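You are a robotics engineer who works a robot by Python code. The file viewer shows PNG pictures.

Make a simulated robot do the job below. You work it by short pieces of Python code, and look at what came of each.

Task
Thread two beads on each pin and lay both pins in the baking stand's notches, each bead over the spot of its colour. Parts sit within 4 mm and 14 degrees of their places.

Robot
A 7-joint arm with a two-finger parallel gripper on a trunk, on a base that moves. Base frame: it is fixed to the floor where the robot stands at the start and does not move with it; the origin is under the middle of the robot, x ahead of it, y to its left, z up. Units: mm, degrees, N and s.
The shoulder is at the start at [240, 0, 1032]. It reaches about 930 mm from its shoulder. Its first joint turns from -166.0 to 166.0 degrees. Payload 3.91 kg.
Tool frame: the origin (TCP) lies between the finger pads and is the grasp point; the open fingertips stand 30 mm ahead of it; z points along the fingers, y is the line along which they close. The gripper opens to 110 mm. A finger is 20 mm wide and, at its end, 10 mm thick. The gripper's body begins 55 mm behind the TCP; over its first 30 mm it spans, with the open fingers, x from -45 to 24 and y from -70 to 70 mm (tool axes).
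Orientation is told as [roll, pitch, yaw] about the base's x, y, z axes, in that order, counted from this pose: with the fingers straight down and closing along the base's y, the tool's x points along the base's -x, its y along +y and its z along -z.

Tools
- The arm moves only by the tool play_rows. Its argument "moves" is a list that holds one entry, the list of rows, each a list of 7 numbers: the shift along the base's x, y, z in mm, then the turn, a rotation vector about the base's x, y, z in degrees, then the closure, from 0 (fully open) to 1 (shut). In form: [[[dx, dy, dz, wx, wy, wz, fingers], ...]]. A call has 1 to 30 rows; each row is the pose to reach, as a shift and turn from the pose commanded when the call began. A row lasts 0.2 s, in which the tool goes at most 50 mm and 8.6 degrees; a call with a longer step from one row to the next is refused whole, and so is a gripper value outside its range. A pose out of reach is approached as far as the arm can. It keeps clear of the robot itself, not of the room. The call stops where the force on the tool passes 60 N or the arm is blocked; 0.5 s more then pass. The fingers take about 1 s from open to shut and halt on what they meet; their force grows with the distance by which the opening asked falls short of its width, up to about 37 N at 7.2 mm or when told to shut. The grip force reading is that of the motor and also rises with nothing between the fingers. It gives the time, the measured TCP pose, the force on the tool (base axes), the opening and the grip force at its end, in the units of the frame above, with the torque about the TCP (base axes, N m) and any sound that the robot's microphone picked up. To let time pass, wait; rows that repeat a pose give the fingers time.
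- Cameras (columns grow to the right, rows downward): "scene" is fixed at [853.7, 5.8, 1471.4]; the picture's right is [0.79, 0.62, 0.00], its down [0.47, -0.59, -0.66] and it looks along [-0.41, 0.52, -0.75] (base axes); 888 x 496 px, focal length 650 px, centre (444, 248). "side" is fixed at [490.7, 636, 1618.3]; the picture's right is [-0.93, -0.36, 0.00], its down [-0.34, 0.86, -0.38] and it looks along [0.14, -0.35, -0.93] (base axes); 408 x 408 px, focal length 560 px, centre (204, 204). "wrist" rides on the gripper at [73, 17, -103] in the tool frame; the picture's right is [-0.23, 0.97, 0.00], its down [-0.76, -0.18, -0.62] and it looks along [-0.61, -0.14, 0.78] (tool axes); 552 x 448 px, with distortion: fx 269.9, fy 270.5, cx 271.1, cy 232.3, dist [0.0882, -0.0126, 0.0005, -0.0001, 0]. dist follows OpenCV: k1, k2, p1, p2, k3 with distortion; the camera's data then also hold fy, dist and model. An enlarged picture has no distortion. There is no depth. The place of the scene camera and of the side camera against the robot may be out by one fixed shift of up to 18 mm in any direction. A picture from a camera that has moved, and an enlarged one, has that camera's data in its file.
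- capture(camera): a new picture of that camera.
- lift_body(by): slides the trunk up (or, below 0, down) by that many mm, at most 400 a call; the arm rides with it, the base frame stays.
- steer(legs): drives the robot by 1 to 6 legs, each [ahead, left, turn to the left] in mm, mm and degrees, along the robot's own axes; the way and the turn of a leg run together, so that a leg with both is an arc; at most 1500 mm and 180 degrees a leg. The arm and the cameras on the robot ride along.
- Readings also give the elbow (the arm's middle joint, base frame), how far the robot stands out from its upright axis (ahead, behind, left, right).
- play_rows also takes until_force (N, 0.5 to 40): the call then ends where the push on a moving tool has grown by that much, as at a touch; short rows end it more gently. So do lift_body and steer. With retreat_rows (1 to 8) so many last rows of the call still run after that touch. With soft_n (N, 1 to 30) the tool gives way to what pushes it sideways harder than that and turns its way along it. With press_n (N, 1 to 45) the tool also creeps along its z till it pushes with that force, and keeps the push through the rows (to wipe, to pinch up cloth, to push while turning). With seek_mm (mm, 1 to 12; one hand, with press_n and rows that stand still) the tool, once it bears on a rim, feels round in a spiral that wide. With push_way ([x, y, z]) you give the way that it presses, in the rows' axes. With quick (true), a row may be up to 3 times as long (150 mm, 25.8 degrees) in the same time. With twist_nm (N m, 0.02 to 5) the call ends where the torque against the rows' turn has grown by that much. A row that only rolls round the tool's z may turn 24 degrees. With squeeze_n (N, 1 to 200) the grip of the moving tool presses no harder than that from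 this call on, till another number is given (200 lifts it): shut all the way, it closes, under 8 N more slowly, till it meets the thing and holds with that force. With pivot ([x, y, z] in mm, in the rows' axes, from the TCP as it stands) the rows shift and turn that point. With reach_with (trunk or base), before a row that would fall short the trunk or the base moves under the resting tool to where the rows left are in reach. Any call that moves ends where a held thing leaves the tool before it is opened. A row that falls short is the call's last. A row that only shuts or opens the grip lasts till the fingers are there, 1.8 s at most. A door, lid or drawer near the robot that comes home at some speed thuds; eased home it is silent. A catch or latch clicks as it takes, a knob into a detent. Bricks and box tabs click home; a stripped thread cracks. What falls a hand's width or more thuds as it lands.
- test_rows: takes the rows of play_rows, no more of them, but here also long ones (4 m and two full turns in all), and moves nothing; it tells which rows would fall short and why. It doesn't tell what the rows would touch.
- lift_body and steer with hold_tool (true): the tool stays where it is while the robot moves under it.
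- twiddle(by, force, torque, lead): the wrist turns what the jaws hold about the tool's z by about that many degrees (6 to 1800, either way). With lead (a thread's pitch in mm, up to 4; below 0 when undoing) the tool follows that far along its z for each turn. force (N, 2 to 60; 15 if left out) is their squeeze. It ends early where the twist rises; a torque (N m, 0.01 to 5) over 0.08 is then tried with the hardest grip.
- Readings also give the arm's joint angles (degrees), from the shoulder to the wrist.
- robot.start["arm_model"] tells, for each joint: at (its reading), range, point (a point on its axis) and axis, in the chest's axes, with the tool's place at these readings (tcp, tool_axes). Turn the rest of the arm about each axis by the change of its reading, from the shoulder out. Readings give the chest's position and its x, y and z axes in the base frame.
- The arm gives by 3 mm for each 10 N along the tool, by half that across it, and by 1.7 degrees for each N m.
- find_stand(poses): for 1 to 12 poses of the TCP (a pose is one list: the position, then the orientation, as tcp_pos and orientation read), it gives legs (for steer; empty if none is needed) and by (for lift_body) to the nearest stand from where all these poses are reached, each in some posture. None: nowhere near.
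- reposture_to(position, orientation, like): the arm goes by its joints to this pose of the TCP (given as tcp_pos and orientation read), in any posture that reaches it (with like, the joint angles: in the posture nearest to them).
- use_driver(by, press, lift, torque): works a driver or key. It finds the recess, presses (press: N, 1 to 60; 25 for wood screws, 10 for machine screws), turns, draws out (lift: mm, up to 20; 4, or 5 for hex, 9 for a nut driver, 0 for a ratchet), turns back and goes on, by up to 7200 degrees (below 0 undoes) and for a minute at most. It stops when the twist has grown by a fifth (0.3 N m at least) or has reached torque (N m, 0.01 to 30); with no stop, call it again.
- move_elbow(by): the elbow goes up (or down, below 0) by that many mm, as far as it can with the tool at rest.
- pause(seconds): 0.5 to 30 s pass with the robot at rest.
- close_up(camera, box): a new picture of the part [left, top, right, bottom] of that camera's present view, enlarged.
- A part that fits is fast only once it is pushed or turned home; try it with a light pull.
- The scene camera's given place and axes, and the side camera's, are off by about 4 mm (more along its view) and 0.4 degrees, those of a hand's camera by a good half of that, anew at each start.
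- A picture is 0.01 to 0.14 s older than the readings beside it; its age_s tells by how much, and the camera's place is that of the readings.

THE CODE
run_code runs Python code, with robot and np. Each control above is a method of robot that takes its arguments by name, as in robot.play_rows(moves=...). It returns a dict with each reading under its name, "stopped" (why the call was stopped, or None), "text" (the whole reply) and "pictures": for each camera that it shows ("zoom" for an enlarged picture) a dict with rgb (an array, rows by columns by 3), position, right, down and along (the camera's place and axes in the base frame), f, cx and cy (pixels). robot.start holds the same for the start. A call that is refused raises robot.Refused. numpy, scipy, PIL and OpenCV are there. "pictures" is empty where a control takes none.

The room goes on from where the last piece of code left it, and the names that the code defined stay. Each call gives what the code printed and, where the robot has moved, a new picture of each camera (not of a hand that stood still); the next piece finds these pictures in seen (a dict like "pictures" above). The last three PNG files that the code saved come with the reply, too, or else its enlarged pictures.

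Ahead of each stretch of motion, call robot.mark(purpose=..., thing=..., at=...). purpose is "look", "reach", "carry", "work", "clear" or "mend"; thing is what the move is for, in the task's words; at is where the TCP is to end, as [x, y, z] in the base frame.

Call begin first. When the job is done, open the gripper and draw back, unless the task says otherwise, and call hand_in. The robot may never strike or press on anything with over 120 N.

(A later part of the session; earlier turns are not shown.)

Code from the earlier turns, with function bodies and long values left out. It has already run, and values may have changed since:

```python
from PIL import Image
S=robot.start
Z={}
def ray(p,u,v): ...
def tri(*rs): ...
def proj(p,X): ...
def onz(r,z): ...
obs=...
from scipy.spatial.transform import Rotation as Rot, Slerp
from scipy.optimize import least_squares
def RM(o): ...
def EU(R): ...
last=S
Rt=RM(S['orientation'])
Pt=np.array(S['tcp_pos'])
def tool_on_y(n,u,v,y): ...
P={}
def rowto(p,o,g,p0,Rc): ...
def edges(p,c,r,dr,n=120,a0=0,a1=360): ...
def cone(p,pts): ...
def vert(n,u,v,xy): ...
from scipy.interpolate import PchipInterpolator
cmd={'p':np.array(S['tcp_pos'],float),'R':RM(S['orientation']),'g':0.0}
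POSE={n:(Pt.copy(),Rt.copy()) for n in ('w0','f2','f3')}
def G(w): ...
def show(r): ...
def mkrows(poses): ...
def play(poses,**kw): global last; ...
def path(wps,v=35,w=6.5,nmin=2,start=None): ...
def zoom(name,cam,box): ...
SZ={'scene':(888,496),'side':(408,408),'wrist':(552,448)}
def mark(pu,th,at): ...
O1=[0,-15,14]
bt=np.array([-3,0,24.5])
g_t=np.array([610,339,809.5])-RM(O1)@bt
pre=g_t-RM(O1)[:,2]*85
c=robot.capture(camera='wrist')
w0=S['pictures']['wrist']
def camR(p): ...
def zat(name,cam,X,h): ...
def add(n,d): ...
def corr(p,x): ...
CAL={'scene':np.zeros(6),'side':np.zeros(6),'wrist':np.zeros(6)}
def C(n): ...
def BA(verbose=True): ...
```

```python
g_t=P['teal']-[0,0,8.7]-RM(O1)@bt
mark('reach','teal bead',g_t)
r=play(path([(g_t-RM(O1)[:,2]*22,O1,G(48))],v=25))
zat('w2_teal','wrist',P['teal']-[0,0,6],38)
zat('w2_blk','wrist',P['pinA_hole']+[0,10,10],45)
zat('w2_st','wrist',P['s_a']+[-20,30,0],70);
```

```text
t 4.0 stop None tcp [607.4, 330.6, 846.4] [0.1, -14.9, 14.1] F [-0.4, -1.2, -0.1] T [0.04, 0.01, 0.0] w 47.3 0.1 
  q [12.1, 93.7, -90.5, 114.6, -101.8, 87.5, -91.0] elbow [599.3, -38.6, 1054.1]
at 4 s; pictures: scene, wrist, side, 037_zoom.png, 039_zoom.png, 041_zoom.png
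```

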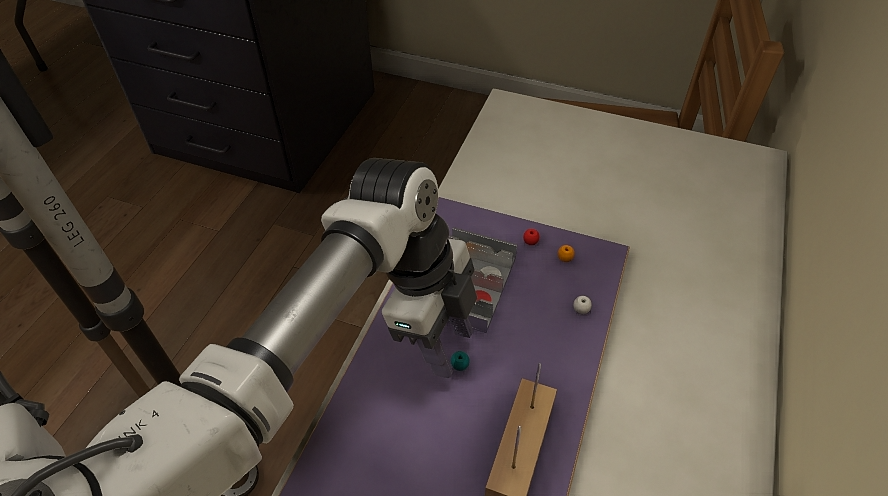

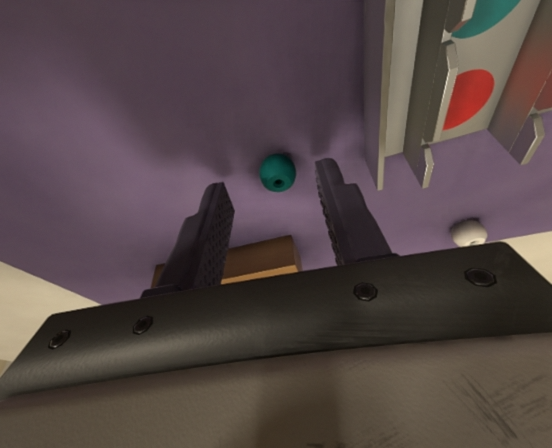

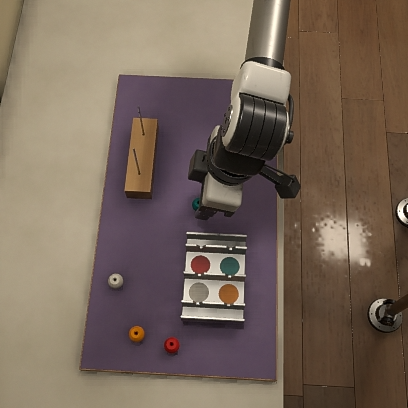

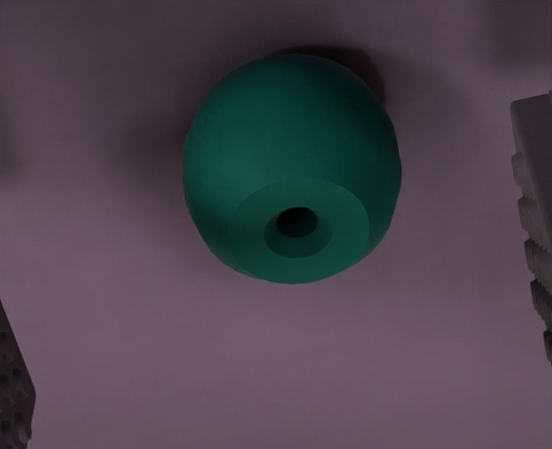

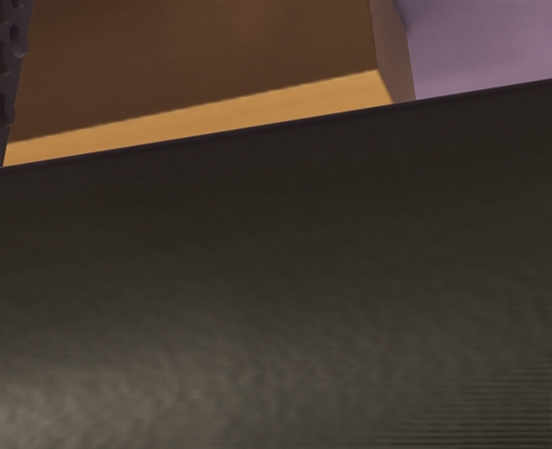

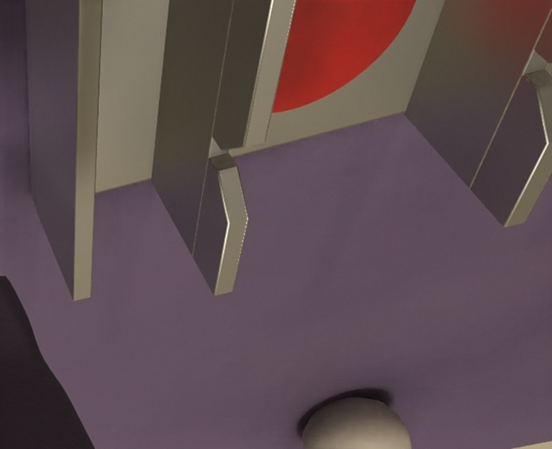

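```python
add('w2_teal',{'teal':(298.3,231)})
add('w2_blk',{'blk2':(377,69)})
add('w2_st',{'s_a':(74.5,300),'n_r1':(220,151),'n_r2':(537,62)})
BA()
print(cmd['p'])
for n in ('w0','w1_teal','w2_teal'):
    p,R=POSE[n];print(R.T@(Z[n]['position']-p),Rot.from_matrix(R.T@camR(Z[n])).as_rotvec(degrees=True))
for n,c,r_ in (('w1_teal',(246,223),83),('w2_teal',(292,169),112)):
    cc=cone(C(n),edges(Z[n],c,r_,8));print(cc,np.sin(cc[1])*np.linalg.norm(P['teal']-[0,0,8.7]-C(n)['position']), vert(n,*cc[0],P['teal']))
from PIL import ImageDraw
def overlay(n,lines,fn='ov.png',pts=()):
    im=Image.fromarray(Z[n]['rgb']).point(lambda v:int(255*(v/255)**0.7));d=ImageDraw.Draw(im);c=C(n)
    for L in lines: d.line([tuple(proj(c,x)) for x in L],fill=(255,255,0),width=1)
    for x in pts:
        u,v=proj(c,x);d.ellipse([u-2,v-2,u+2,v+2],outline=(255,0,0))
    im.save(fn)
def fingers(p,R,w):
    L=[]
    for s in (1,-1):
        L.append([p+R@np.array(x) for x in ([10,s*w/2,-20],[10,s*w/2,30],[-10,s*w/2,30],[-10,s*w/2,-20])])
        L.append([p+R@np.array(x) for x in ([10,s*w/2,30],[10,s*(w/2+10),30],[-10,s*(w/2+10),30],[-10,s*w/2,30])])
    return L
zoom('s2','scene',[405,305,495,390])
overlay('s2',fingers(*POSE['s2'],47.3))
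zoom('w2f','wrist',[190,130,370,270])
overlay('w2f',fingers(*POSE['s2'],47.3),'ov2.png')
```

```text
{'scene': array([ 2.35,  2.26, -8.18,  0.2 , -0.02,  0.25]), 'side': array([ 2.69,  6.28, -0.17, -0.26,  0.03,  0.52]), 'wrist': array([ 0.66,  1.46,  0.75,  0.25, -0.27,  0.76])} 33.32824460695329
red [579.05 553.06 809.66] [1.23 1.6  1.82] [0.05, 0.05]
orange [631.97 556.42 809.69] [1.3  1.63 1.74] [0.15, 0.26, 0.21]
white [692.33 496.09 809.02] [1.49 1.53 1.71] [0.13, 0.13, 0.11]
teal [619.78 337.   807.96] [1.48 1.35 1.71] [0.38, 0.29, 0.37, 0.52, 0.5]
pinA_top [721.66 329.46 906.8 ] [1.73 1.42 1.59] [0.12, 0.12]
pinA_hole [723.56 328.76 819.85] [1.71 1.39 1.72] [0.16, 0.01, 0.17]
pinB_top [743.15 262.22 906.29] [1.84 1.46 1.63] [0.07, 0.07]
pinB_hole [744.94 261.56 819.44] [1.84 1.45 1.85] [0.11, 0.11]
blk1 [733.35 363.48 820.14] [1.71 1.41 1.7 ] [0.15, 0.11, 0.24]
blk2 [695.36 351.39 819.71] [1.62 1.37 1.65] [0.13, 0.2, 0.25, 0.33]
s_a [618.63 392.4  818.32] [1.41 1.35 1.66] [0.2, 0.36, 0.13, 0.43, 0.47]
s_b [532.46 364.8  818.76] [1.35 1.34 1.7 ] [0.16, 0.26, 0.34]
s_c [579.79 514.82 819.9 ] [1.24 1.51 1.71] [0.19, 0.1, 0.11]
s_d [493.46 487.1  820.05] [1.21 1.45 1.78] [0.14, 0.14]
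n_r1 [590.2  406.15 816.03] [1.35 1.36 1.67] [0.07, 0.17, 0.34, 0.45]
n_t1 [547.76 392.48 816.5 ] [1.32 1.35 1.71] [0.24, 0.2, 0.25]
n_r2 [577.17 446.6  816.17] [1.29 1.4  1.66] [0.08, 0.13, 0.68, 0.63]
n_t2 [534.75 433.19 816.08] [1.28 1.39 1.74] [0.02, 0.02]
n_r3 [564.41 486.85 816.54] [1.26 1.46 1.74] [0.12, 0.12]
n_t3 [522.   473.45 817.22] [1.23 1.43 1.76] [0.15, 0.15]
[606.27 330.94 844.86]
[  72.2    15.92 -103.33] [-27.55 -34.39  98.71]
[  72.86   15.52 -103.56] [-27.36 -34.58  98.67]
[  74.78   16.51 -102.76] [-27.39 -34.62  98.79]
(array([246.43, 224.03]), np.float64(0.047372331795349894), np.float64(0.7277487223785712)) 11.478127595159194 [619.86 336.35 798.35]
(array([292.67, 169.98]), np.float64(0.0678752501079863), np.float64(0.8914135794310312)) 11.512872100723486 [619.79 336.98 796.69]
at 4 s; pictures: ov.png, ov2.png
```

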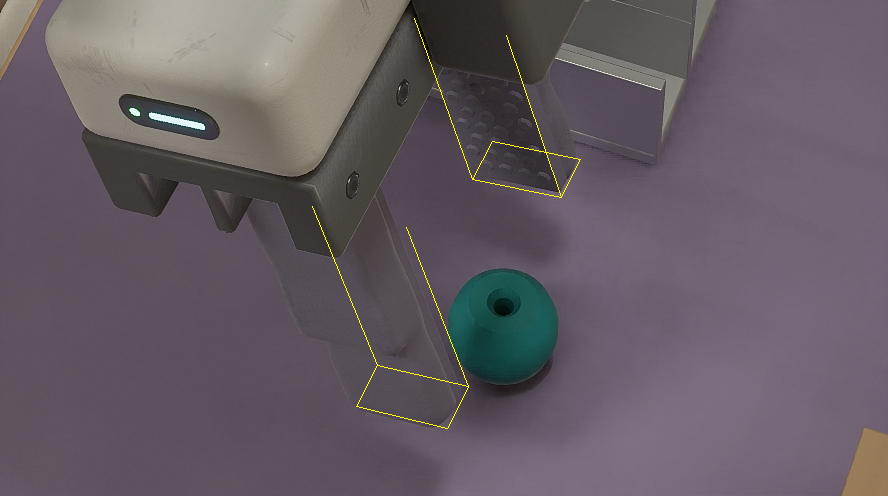

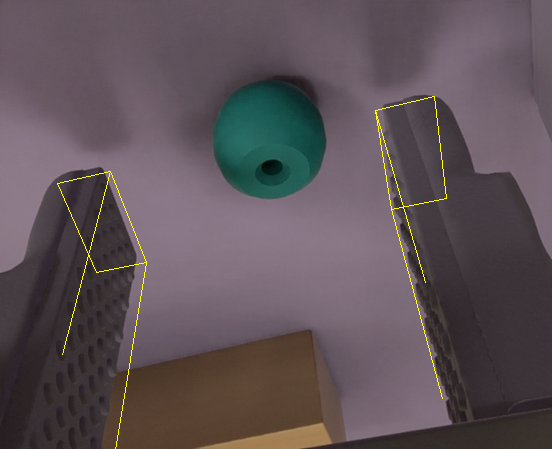

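```python
AM=S['arm_model']
def FK(q,chest=None):
    R=np.eye(3);t=np.zeros(3);pts=[]
    for i in range(7):
        a=np.array(AM['axis'][i]);a/=np.linalg.norm(a);pt=np.array(AM['point'][i])
        pts.append(R@pt+t)
        Ri=Rot.from_rotvec(a*np.radians(q[i]-AM['at'][i])).as_matrix()
        t=R@(pt-Ri@pt)+t;R=R@Ri
    ch=np.array(chest if chest is not None else last['chest position'])
    return R@AM['tcp']+t+ch,R@np.array(AM['tool_axes']).T,np.array(pts)+ch
print(FK([11.7, 99.1, -82.7, 116.9, -93.6, 92.6, -88.8],[140.8, 0.1, 1031.8])[0],FK(last['joint angles'])[0],last['chest position'],last['chest axes'])
ST={}
def sid(p): return tuple(np.round(p['position'],1))
def corr(p,x,y=None):
    R=camR(p);q=dict(p)
    if y is not None: x=x+y
    q['position']=p['position']+(R@x[:3] if p['cam']=='wrist' else x[:3])
    R=R@Rot.from_rotvec(x[3:],degrees=True).as_matrix()
    q['right'],q['down'],q['along']=R.T
    return q
def C(n): return corr(Z[n],CAL[Z[n]['cam']],ST.get(sid(Z[n])))
LEVEL=[['red','orange','white','teal'],['s_a','s_b','s_c','s_d'],['blk1','blk2','pinA_hole','pinB_hole'],['n_r1','n_r2','n_r3','n_t1','n_t2','n_t3']]
def BA(verbose=True):
    keys=[k for k in obs if len(obs[k])>=2]
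    X0=np.array([tri(*[ray(C(n),a,b) for n,a,b in obs[k]])[0] for k in keys])
    names=sorted({o[0] for k in keys for o in obs[k]})
    stops=sorted({sid(Z[n]) for n in names if Z[n]['cam']=='wrist'});m=21+6*len(stops)
    def f(x,det=False):
        cal={'scene':x[:6],'side':x[6:12],'wrist':x[12:18]};X=x[m:].reshape(-1,3);sh=x[18:21];Y=x[21:m].reshape(-1,6);st=dict(zip(stops,Y))
        cs={n:corr(Z[n],cal[Z[n]['cam']],st.get(sid(Z[n]))) for n in names};res=[];D={}
        for k,Xk in zip(keys,X):
            for n,a,b in obs[k]:
                p=cs[n];e=(proj(p,Xk)-[a,b])/p['f']*((Xk-p['position'])@p['along'])
                res+=list(e/0.22);D.setdefault(k,[]).append(round(float(np.linalg.norm(e)),2))
        for g in LEVEL:
            z=np.array([X[keys.index(k),2] for k in g]);res+=list((z-z.mean())/0.1)
        res+=list((Y/[.7,.7,.7,.12,.12,.12]).ravel())
        res+=list((x[:3]-sh)/3)+list((x[6:9]-sh)/3)+list(sh/10)+list(x[3:6]/.3)+list(x[9:12]/.3)+list(x[12:15]/1.3)+list(x[15:18]/.2)
        return D if det else np.array(res)
    s=least_squares(f,np.r_[CAL['scene'],CAL['side'],CAL['wrist'],np.zeros(3),np.ravel([ST.get(k,np.zeros(6)) for k in stops]),X0.ravel()],loss='soft_l1',f_scale=2,max_nfev=25)
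    x=s.x;CAL.update(scene=x[:6],side=x[6:12],wrist=x[12:18]);D=f(x,True);ST.update(zip(stops,x[21:m].reshape(-1,6)))
    sd_=np.sqrt(np.diag(np.linalg.inv(s.jac.T@s.jac)))
    print(CAL,s.cost);print(x[21:m].reshape(-1,6))
    for k,Xk,e in zip(keys,x[m:].reshape(-1,3),sd_[m:].reshape(-1,3)):
        P[k]=Xk
        if verbose: print(k,Xk,e,D[k])
BA()
```

```text
[580.72 330.8  916.67] [607.49 331.54 845.7 ] [140.7, 0.0, 1031.4] [[1.0, 0.0, 0.0001], [0.0, 1.0, 0.0], [-0.0001, 0.0, 1.0]]
{'scene': array([ -0.36,   8.55, -10.12,  -0.14,  -0.3 ,  -0.02]), 'side': array([-0.59,  6.89, -6.17,  0.08, -0.06,  0.17]), 'wrist': array([-0.27,  0.25,  0.45, -0.09, -0.26,  0.13])} 19.453132158104637
[[-0.56 -0.14 -0.03 -0.01 -0.09 -0.03]
 [ 0.54 -0.49 -0.03  0.02 -0.    0.06]
 [-0.06  0.77  0.19 -0.04  0.01  0.02]]
red [576.91 550.   809.2 ] [1.53 1.73 1.72] [0.04, 0.05]
orange [629.41 553.68 809.2 ] [1.63 1.77 1.72] [0.12, 0.15, 0.17]
white [689.73 494.18 809.21] [1.74 1.67 1.72] [0.16, 0.06, 0.15]
teal [618.86 335.61 809.22] [1.53 1.46 1.72] [0.21, 0.22, 0.08, 0.05, 0.09]
pinA_top [719.75 329.35 907.54] [1.78 1.55 1.6 ] [0.03, 0.03]
pinA_hole [721.82 328.29 821.25] [1.8  1.55 1.71] [0.12, 0.04, 0.1]
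pinB_top [741.51 262.75 907.57] [1.86 1.62 1.59] [0.12, 0.12]
pinB_hole [743.47 261.67 821.26] [1.87 1.61 1.71] [0.09, 0.09]
blk1 [731.32 362.83 821.27] [1.82 1.56 1.71] [0.09, 0.12, 0.16]
blk2 [693.66 350.53 821.22] [1.71 1.52 1.7 ] [0.13, 0.18, 0.13, 0.05]
s_a [617.24 390.67 819.19] [1.53 1.46 1.68] [0.07, 0.33, 0.04, 0.25, 0.09]
s_b [531.88 362.65 819.22] [1.42 1.42 1.67] [0.26, 0.22, 0.17]
s_c [577.81 512.13 819.24] [1.5  1.63 1.68] [0.11, 0.19, 0.06]
s_d [492.25 484.02 819.25] [1.43 1.55 1.68] [0.13, 0.17]
n_r1 [589.   404.17 816.46] [1.48 1.46 1.68] [0.16, 0.15, 0.06, 0.29]
n_t1 [546.78 390.44 816.48] [1.43 1.44 1.68] [0.12, 0.12, 0.27]
n_r2 [575.84 444.13 816.41] [1.47 1.51 1.68] [0.26, 0.1, 0.17, 0.18]
n_t2 [533.74 430.64 816.42] [1.43 1.48 1.68] [0.15, 0.19]
n_r3 [562.8  484.16 816.43] [1.48 1.57 1.68] [0.14, 0.14]
n_t3 [520.69 470.64 816.48] [1.43 1.53 1.68] [0.19, 0.25]
at 4 s; pictures: none, as the robot has not moved
```

```python
g_t=P['teal']-[0,0,9]-RM(O1)@bt;print(g_t)
mark('reach','teal bead',g_t)
r=play(path([(g_t,O1,G(38))],v=12),until_force=5)
if not r['stopped']:
    r=play([(cmd['p'],cmd['R'],1.0)],squeeze_n=18)
zat('w3_teal','wrist',P['teal']-[0,0,6],45)
zoom('s3','scene',[425,325,495,395]);
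```

```text
[609.89 333.38 823.11]
t 5.3 stop None tcp [610.0, 333.9, 824.0] [0.0, -15.0, 14.1] F [0.8, 0.3, -0.2] T [0.01, 0.01, 0.01] w 39.4 0.1 
  q [11.7, 92.3, -93.0, 113.8, -104.1, 85.9, -91.0] elbow [600.1, -37.6, 1043.9]
t 6.8 stop None tcp [610.0, 334.0, 824.0] [0.0, -15.0, 14.1] F [-0.2, 0.1, 0.5] T [0.0, -0.01, 0.0] w 19.5 16.9 
  q [11.6, 92.3, -93.0, 113.8, -104.1, 85.9, -91.0] elbow [600.1, -37.6, 1043.9]
at 7 s; pictures: scene, wrist, side, 048_zoom.png, 049_zoom.png
```

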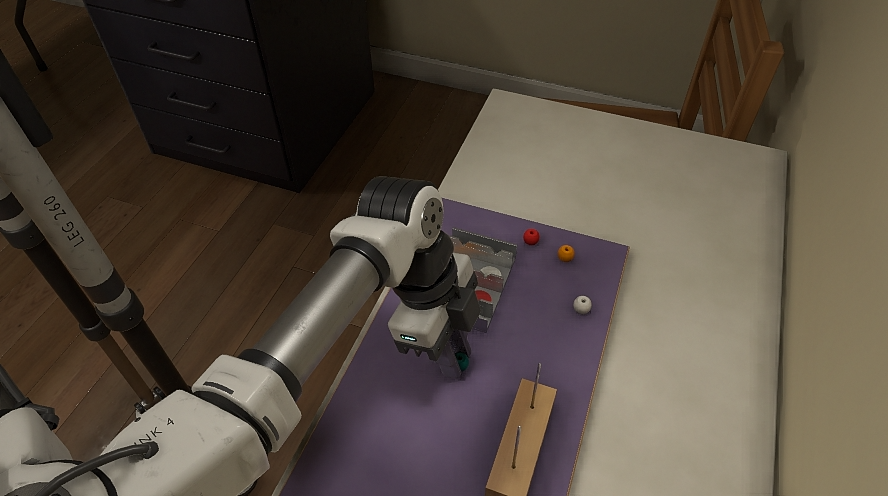

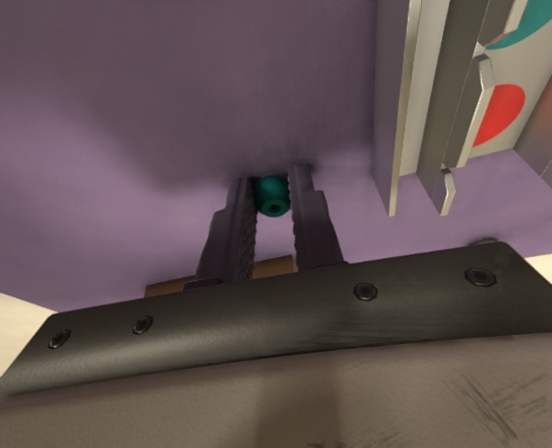

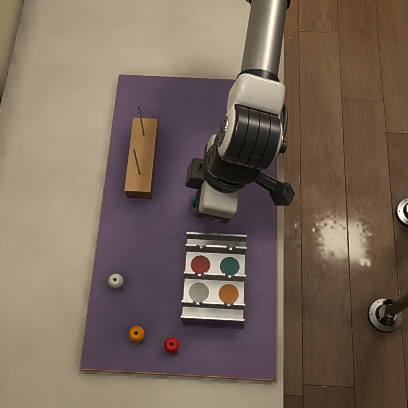

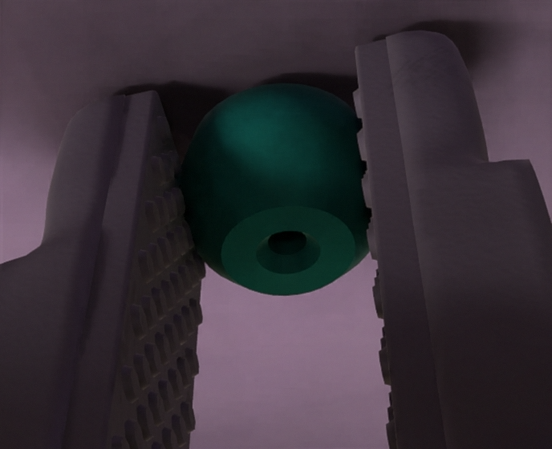

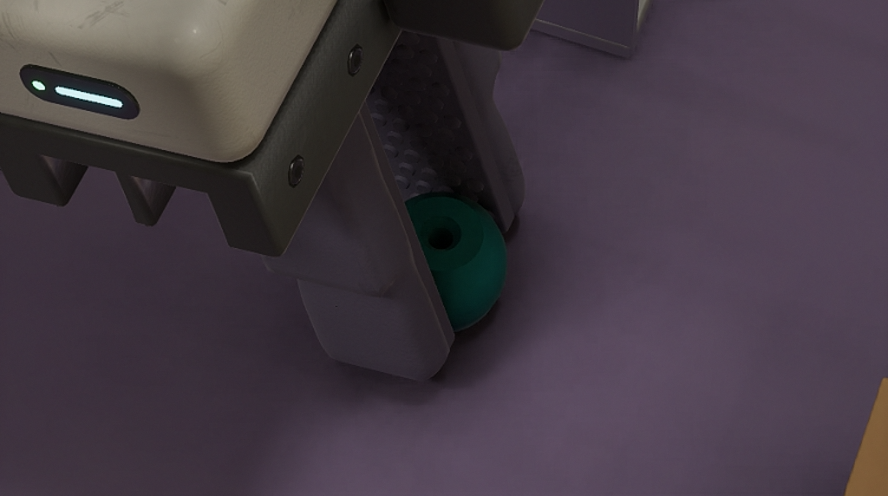

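```python
X,e=tri(ray(C('w3_teal'),288,252.5),ray(C('s3'),443,233.5));print(X,e)
top_t=cmd['R'].T@(X-cmd['p']);print(top_t)
hov=P['pinA_top']+[0,0,18+9]-cmd['R']@top_t
mark('carry','teal bead',hov)
p0=cmd['p'].copy()
r=play(path([(p0+[8,0,70],O1,1.0),(hov+[-50,3,14],O1,1.0),(hov,O1,1.0)],v=30))
zat('w4','wrist',P['pinA_top']+[0,0,10],40)
zat('s4','scene',P['pinA_top']+[0,0,10],40)
zat('d4','side',P['pinA_top']+[0,0,10],30);
```

```text
[619.01 335.27 807.89] [0.2, 0.2]
[-5.04 -0.37 17.11]
t 9.0 stop None tcp [710.4, 328.0, 948.1] [0.1, -14.9, 14.1] F [0.4, -0.5, -0.3] T [-0.01, 0.04, 0.03] w 19.5 16.1 
  q [11.8, 100.0, -82.3, 95.5, -93.4, 91.5, -110.1] elbow [590.7, -38.9, 1097.8]
at 9 s; pictures: scene, wrist, side, 053_zoom.png, 055_zoom.png, 057_zoom.png
```

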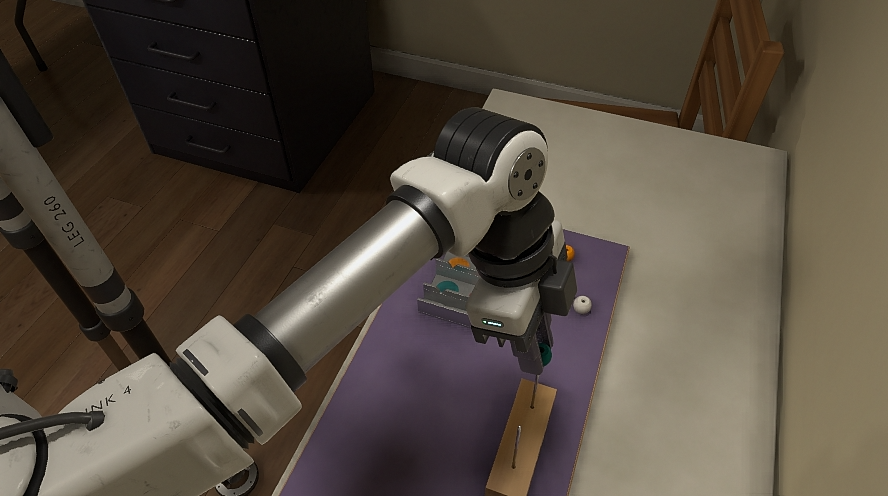

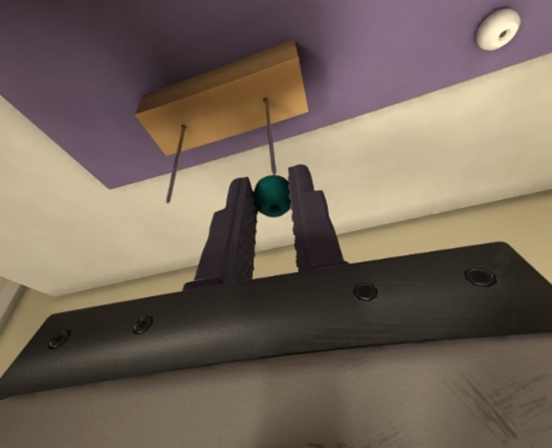

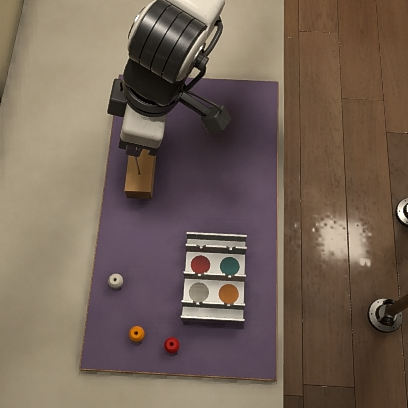

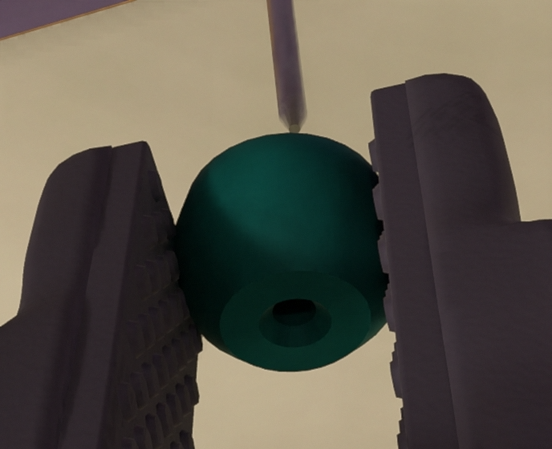

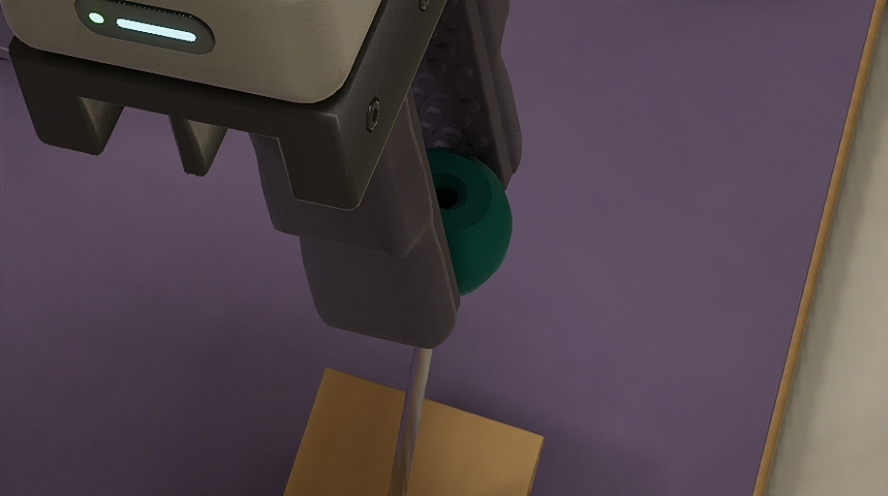

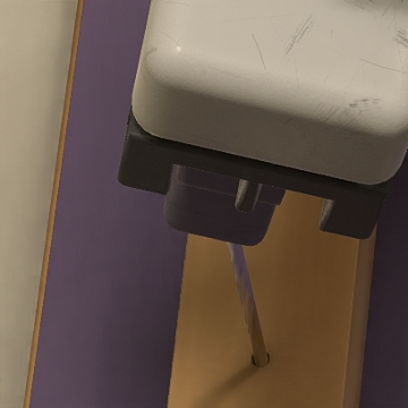

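```python
zoom('w4a','wrist',[240,30,330,125]);zoom('w4b','wrist',[120,100,230,215]);
```

```text
at 9 s; pictures: 059_zoom.png, 060_zoom.png
```

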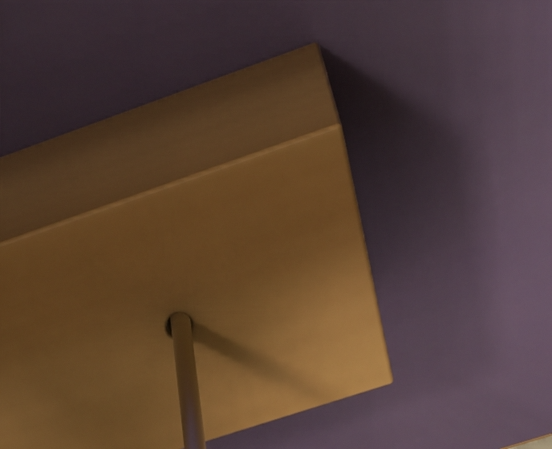

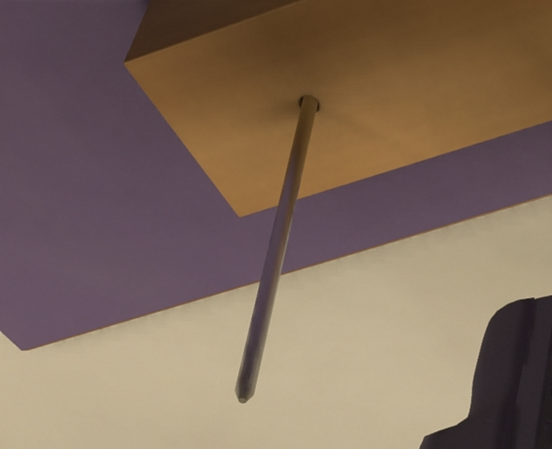

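```python
add('w4a',{'blk2':(340.5,124),'blk1':(393,382.5),'pinA_hole':(179.5,325)})
add('w4b',{'pinB_hole':(309,104.5),'pinB_top':(242.5,400.5)})
add('w4',{'pinA_top':(294.5,129),'held4':(295.5,323)})
add('s4',{'held4':(448,191.5)})
BA()
print(P['held4']-P['pinA_top'], cmd['p'], cmd['R'].T@(P['held4']-cmd['p']))
```

```text
{'scene': array([ -2.61,  10.9 , -13.28,  -0.11,  -0.33,  -0.07]), 'side': array([ -1.8 ,   6.71, -10.52,   0.18,  -0.08,   0.13]), 'wrist': array([-0.23,  0.39,  0.5 , -0.09, -0.21,  0.09])} 23.40414067030721
[[-0.53 -0.2   0.09  0.02 -0.1  -0.03]
 [ 0.89 -0.87 -0.29  0.05  0.01  0.07]
 [ 0.31  0.55 -0.37 -0.03  0.05  0.03]
 [-0.7   0.58  0.8  -0.07 -0.03 -0.03]]
red [575.67 549.26 810.21] [1.46 1.6  1.67] [0.03, 0.04]
orange [627.84 552.97 810.21] [1.5  1.62 1.67] [0.13, 0.17, 0.18]
white [687.86 493.86 810.21] [1.57 1.55 1.67] [0.15, 0.08, 0.16]
teal [617.61 336.12 810.23] [1.45 1.42 1.67] [0.19, 0.22, 0.1, 0.05, 0.09]
pinA_top [717.89 330.07 907.77] [1.58 1.46 1.52] [0.04, 0.02, 0.05]
pinA_hole [719.91 328.98 822.17] [1.6  1.48 1.66] [0.06, 0.1, 0.11, 0.12]
pinB_top [739.59 263.78 907.82] [1.64 1.52 1.52] [0.16, 0.1, 0.05]
pinB_hole [741.58 262.65 822.2 ] [1.67 1.54 1.66] [0.08, 0.13, 0.1]
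blk1 [729.39 363.3  822.19] [1.62 1.48 1.66] [0.08, 0.12, 0.11, 0.07]
blk2 [691.9  351.07 822.14] [1.54 1.45 1.66] [0.11, 0.22, 0.11, 0.03, 0.06]
s_a [615.95 390.9  820.11] [1.44 1.41 1.64] [0.06, 0.3, 0.04, 0.26, 0.09]
s_b [531.07 362.96 820.12] [1.39 1.39 1.63] [0.23, 0.24, 0.12]
s_c [576.6  511.63 820.16] [1.43 1.53 1.64] [0.11, 0.19, 0.07]
s_d [491.59 483.62 820.16] [1.41 1.49 1.64] [0.15, 0.18]
n_r1 [587.87 404.27 817.39] [1.41 1.41 1.64] [0.18, 0.13, 0.05, 0.29]
n_t1 [545.9  390.59 817.4 ] [1.39 1.4  1.64] [0.12, 0.13, 0.27]
n_r2 [574.74 443.99 817.34] [1.41 1.45 1.64] [0.29, 0.09, 0.18, 0.18]
n_t2 [532.88 430.58 817.35] [1.4  1.43 1.64] [0.15, 0.19]
n_r3 [561.71 483.81 817.36] [1.42 1.49 1.64] [0.14, 0.14]
n_t3 [519.87 470.33 817.41] [1.41 1.47 1.64] [0.2, 0.26]
held4 [717.7  328.45 934.51] [1.58 1.46 1.5 ] [0.03, 0.03]
[-0.19 -1.62 26.74] [710.64 327.46 949.76] [-2.9  -0.74 16.56]
at 9 s; pictures: none, as the robot has not moved
```

```python
def pinpt(k,z):
    a,b=P['pin%s_hole'%k],P['pin%s_top'%k];return a+(b-a)*min(1,(z-a[2])/(b[2]-a[2]))+[0,0,max(0,z-b[2])]
off=cmd['p']-(P['held4']-[0,0,18])   # TCP relative to the bead's bottom
zt=P['pinA_top'][2]
mark('work','teal bead onto the pin',pinpt('A',P['pinA_hole'][2])+off)
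r=play([(pinpt('A',zt+dz)+off,cmd['R'],1.0) for dz in (6,2,-1,-4,-8,-13,-18,-23,-28,-33)],until_force=5)
print(r['text'])
zoom('w5','wrist',[227,150,317,240]);
```

```text
t 11.4 stop None tcp [711.5, 329.6, 908.5] [0.0, -15.0, 14.1] F [-0.2, 0.5, -0.1] T [-0.01, 0.02, -0.01] w 19.5 16.4 
  q [11.9, 97.4, -85.6, 96.8, -96.3, 88.6, -108.9] elbow [599.0, -36.0, 1080.4]
clock: 11.4
tcp_pos: [711.5, 329.6, 908.5]
orientation: [0.0, -15.0, 14.1]
contact_force: [-0.2, 0.5, -0.1]
wrist_torque: [-0.01, 0.02, -0.01]
gripper_width: 19.5
grip_force: 16.4
joint angles: [11.9, 97.4, -85.6, 96.8, -96.3, 88.6, -108.9]
elbow: [599.0, -36.0, 1080.4]
joints allow a turn about the tool's z of: [290.0, -60.0]
trunk travel left (down, up): [-547.0, 136.0]
robot x, y, heading: [-1.0, -4.0, 0.1]
stands out: [743.0, 340.0, 385.0, 340.0]
chest position: [140.9, 0.0, 1031.2]
chest axes: [[1.0, 0.0, -0.0001], [0.0, 1.0, 0.0], [0.0001, 0.0, 1.0]]
at 11 s; pictures: scene, wrist, side, 062_zoom.png
```

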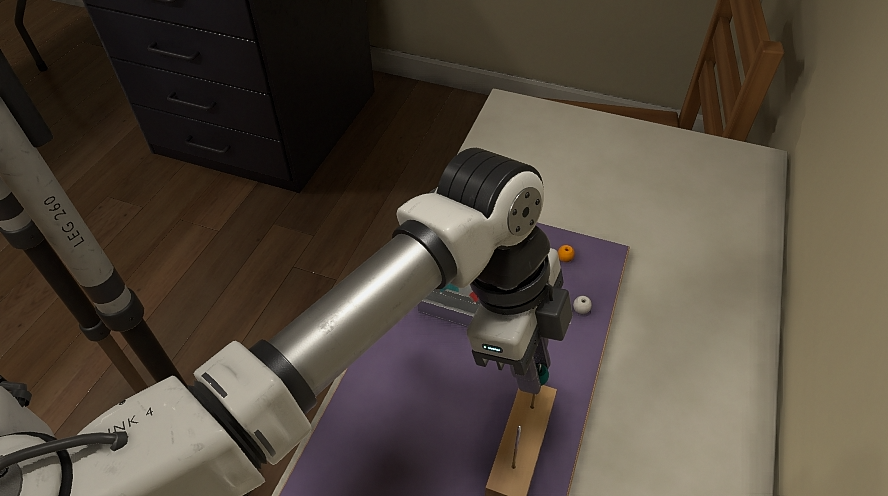

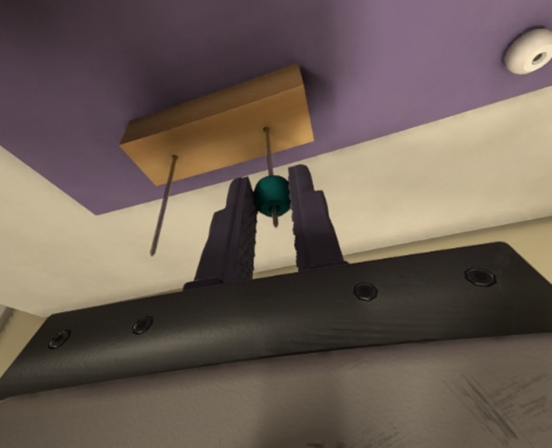

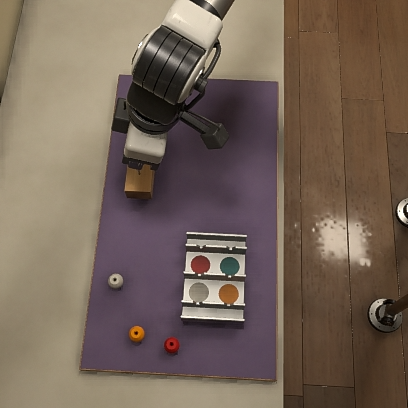

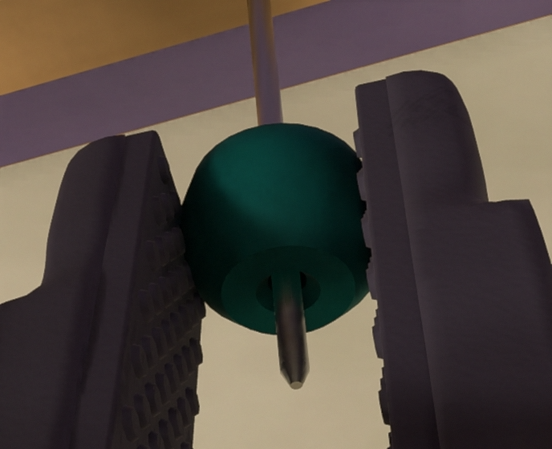

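```python
zb=P['pinA_hole'][2]
r=play([(pinpt('A',zb+dz)+off,cmd['R'],1.0) for dz in (48,43,38,33,28,23,18,13,8,4,2,0.5)],until_force=3)
print([l for l in r['text'].split('\n') if 'sound' in l or 'stop' in l])
zoom('w6','wrist',[200,140,350,290]);zat('s6','scene',P['pinA_hole']+[0,0,20],50);
```

```text
t 14.1 stop None tcp [713.3, 328.0, 856.0] [0.0, -14.9, 14.1] F [0.3, 0.4, -1.1] T [0.01, -0.03, 0.0] w 19.5 16.1 
  q [12.1, 92.9, -89.3, 97.6, -101.2, 85.6, -108.0] elbow [598.6, -36.6, 1049.0]
[]
at 14 s; pictures: scene, wrist, side, 065_zoom.png, 067_zoom.png
```

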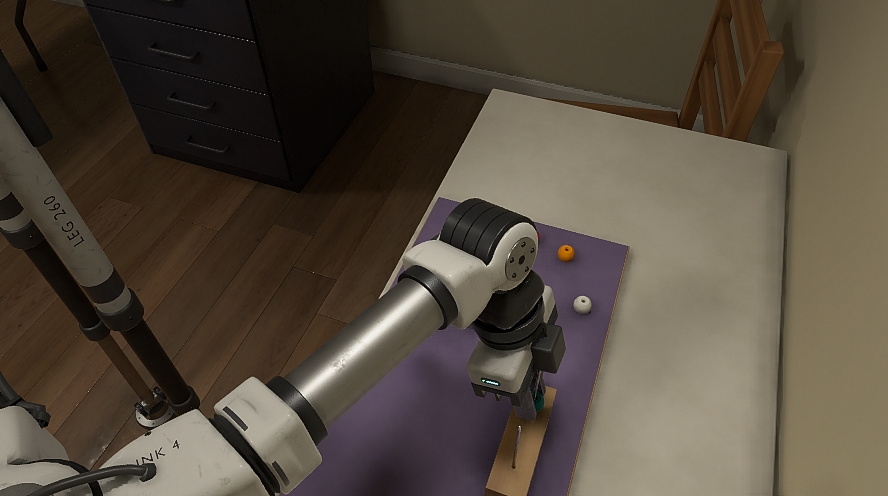

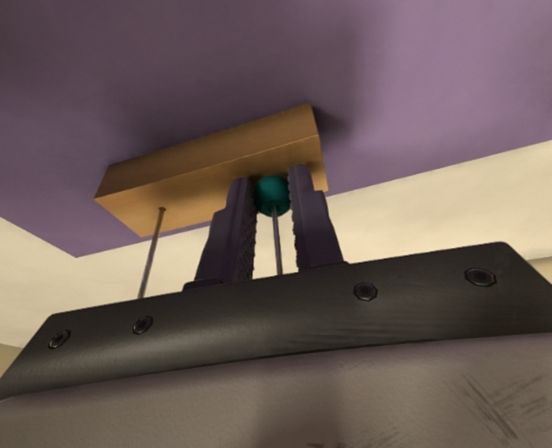

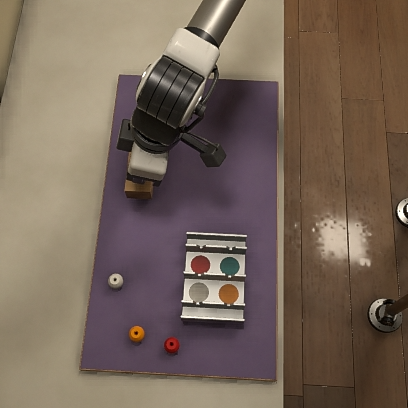

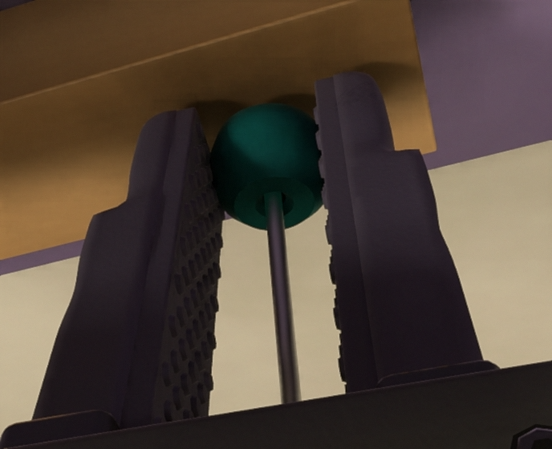

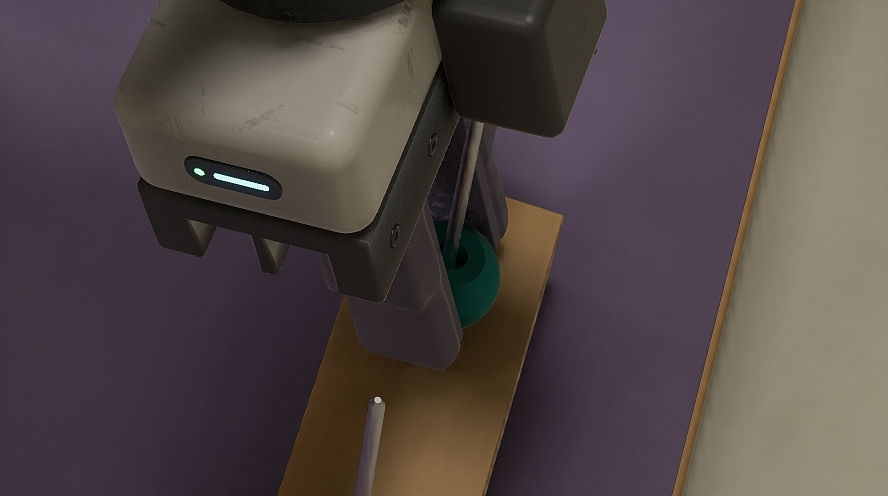

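```python
p0=cmd['p'].copy()
mark('clear','teal bead',p0+[0,0,100])
r=play([(p0,cmd['R'],G(42))])
r=play(path([(p0+[0,0,60],O1,G(42)),(p0+[-4,3,105],O1,G(42))],v=35))
g_o=P['orange']-[0,0,9]-RM(O1)@bt
mark('reach','orange bead',g_o)
pre=g_o-RM(O1)[:,2]*18
r=play(path([(p0+[-45,90,105],O1,G(42)),(pre+[-8,-12,50],O1,G(42)),(pre,O1,G(42))],v=38))
zat('w7','wrist',P['orange']-[0,0,6],45)
print(proj(C('w7'),P['orange']))
zat('s7','scene',P['pinA_hole']+[0,0,40],40);zat('d7','side',P['pinA_hole']+[0,0,40],34);
```

```text
t 14.9 stop None tcp [713.2, 328.1, 856.0] [0.0, -14.9, 14.1] F [0.5, -0.9, -0.8] T [0.01, -0.03, -0.01] w 41.9 0.0 
  q [12.1, 92.9, -89.3, 97.6, -101.2, 85.6, -108.0] elbow [598.6, -36.6, 1049.0]
t 16.3 stop None tcp [708.8, 331.4, 962.6] [0.0, -14.9, 14.1] F [-0.3, -0.2, 0.4] T [0.02, 0.02, -0.01] w 41.9 0.0 
  q [11.0, 101.1, -81.4, 94.4, -92.3, 92.5, -110.3] elbow [595.4, -34.6, 1106.7]
t 18.8 stop None tcp [613.9, 552.5, 841.3] [0.0, -14.9, 14.1] F [0.8, -0.2, -1.2] T [0.02, -0.01, -0.01] w 41.9 0.0 
  q [-23.8, 93.3, -93.4, 70.6, -100.5, 85.5, -99.0] elbow [554.9, 180.0, 1051.6]
[285.45 251.01]
at 19 s; pictures: scene, wrist, side, 073_zoom.png, 075_zoom.png, 077_zoom.png
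```

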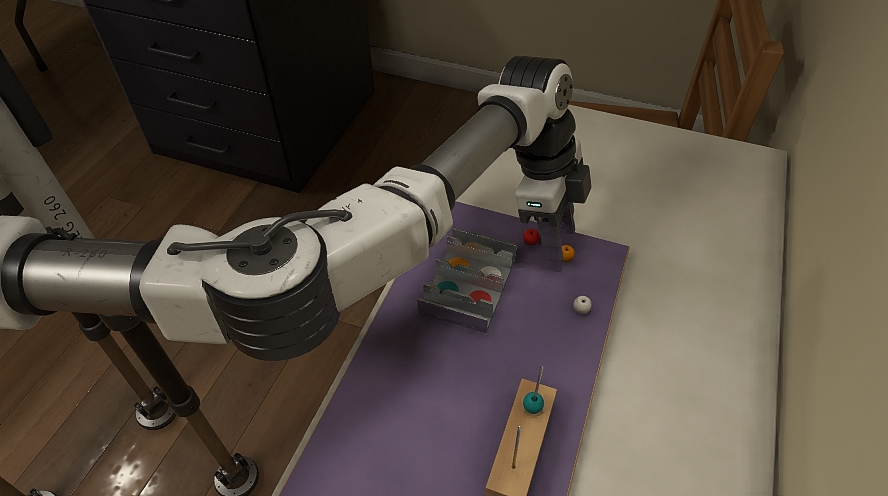

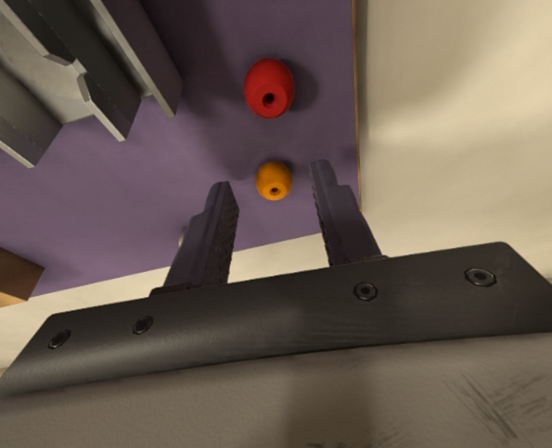

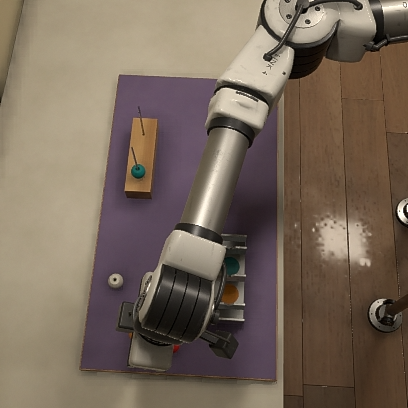

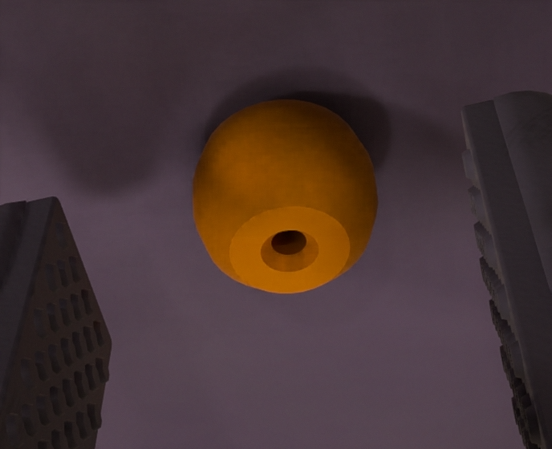

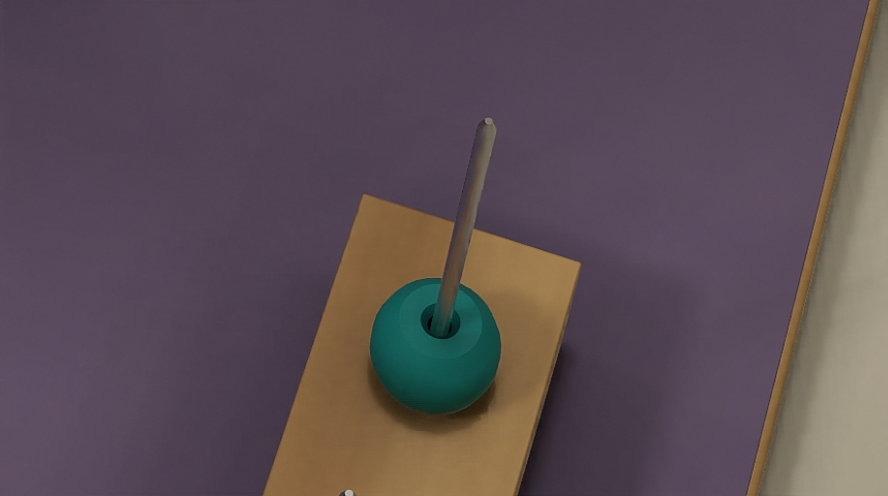

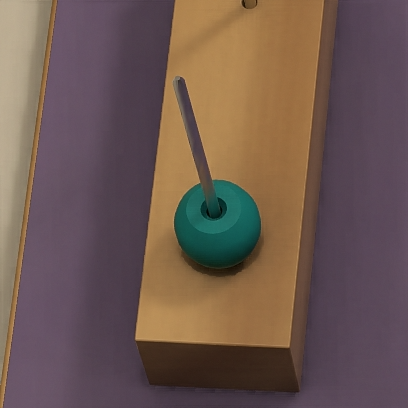

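```python
TA,e=tri(ray(C('s7'),488.5,121),ray(C('d7'),177.5,78));print(TA,e)
print('teal top',tri(ray(C('s7'),440.5,321.5),ray(C('d7'),213.5,208)))
print(onz(ray(C('w7'),289.7,251),P['orange'][2]),P['orange'])
zoom('w7b','wrist',[225,45,315,135])
d=onz(ray(C('w7'),289.7,251),P['orange'][2])-P['orange']
g_o=P['orange']+d*0.7-[0,0,9.3]-RM(O1)@bt
mark('reach','orange bead',g_o)
r=play(path([(g_o,O1,G(36))],v=12),until_force=5)
assert not r['stopped']
r=play([(cmd['p'],cmd['R'],1.0)],squeeze_n=18)
assert 17<r['gripper_width']<23
hov=TA+[0,0,11]+off
mark('carry','orange bead',hov)
p0=cmd['p'].copy()
r=play(path([(p0+[4,-8,60],O1,1.0),(hov+[-30,70,18],O1,1.0),(hov,O1,1.0)],v=36))
zoom('w8','wrist',[232,150,312,230])
zat('s8','scene',TA+[0,0,10],40);
```

```text
[721.64 328.74 908.04] [0.1, 0.1]
teal top (array([720.44, 329.3 , 840.61]), [0.0, 0.0])
[627.86 553.46 810.21] [627.84 552.97 810.21]
t 19.9 stop None tcp [619.1, 552.7, 823.1] [0.0, -14.9, 14.1] F [0.5, -0.4, 0.8] T [0.03, 0.01, 0.02] w 37.8 0.1 
  q [-24.0, 92.0, -94.4, 69.8, -101.4, 84.0, -99.2] elbow [554.5, 179.1, 1043.0]
t 21.5 stop None tcp [619.1, 552.7, 823.1] [0.0, -14.9, 14.1] F [-0.7, -0.1, 0.4] T [-0.01, -0.02, 0.01] w 20.3 17.1 
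  q [-24.0, 92.0, -94.4, 69.8, -101.4, 84.0, -99.2] elbow [553.5, 176.8, 1040.1]
t 24.2 stop None tcp [714.8, 328.5, 951.9] [0.0, -14.9, 14.1] F [0.3, 0.1, 0.4] T [0.01, -0.02, -0.01] w 20.0 16.4 
  q [11.3, 100.0, -82.0, 94.2, -93.4, 91.9, -111.0] elbow [595.8, -35.3, 1099.1]
at 24 s; pictures: scene, wrist, side, 079_zoom.png, 083_zoom.png, 085_zoom.png
```

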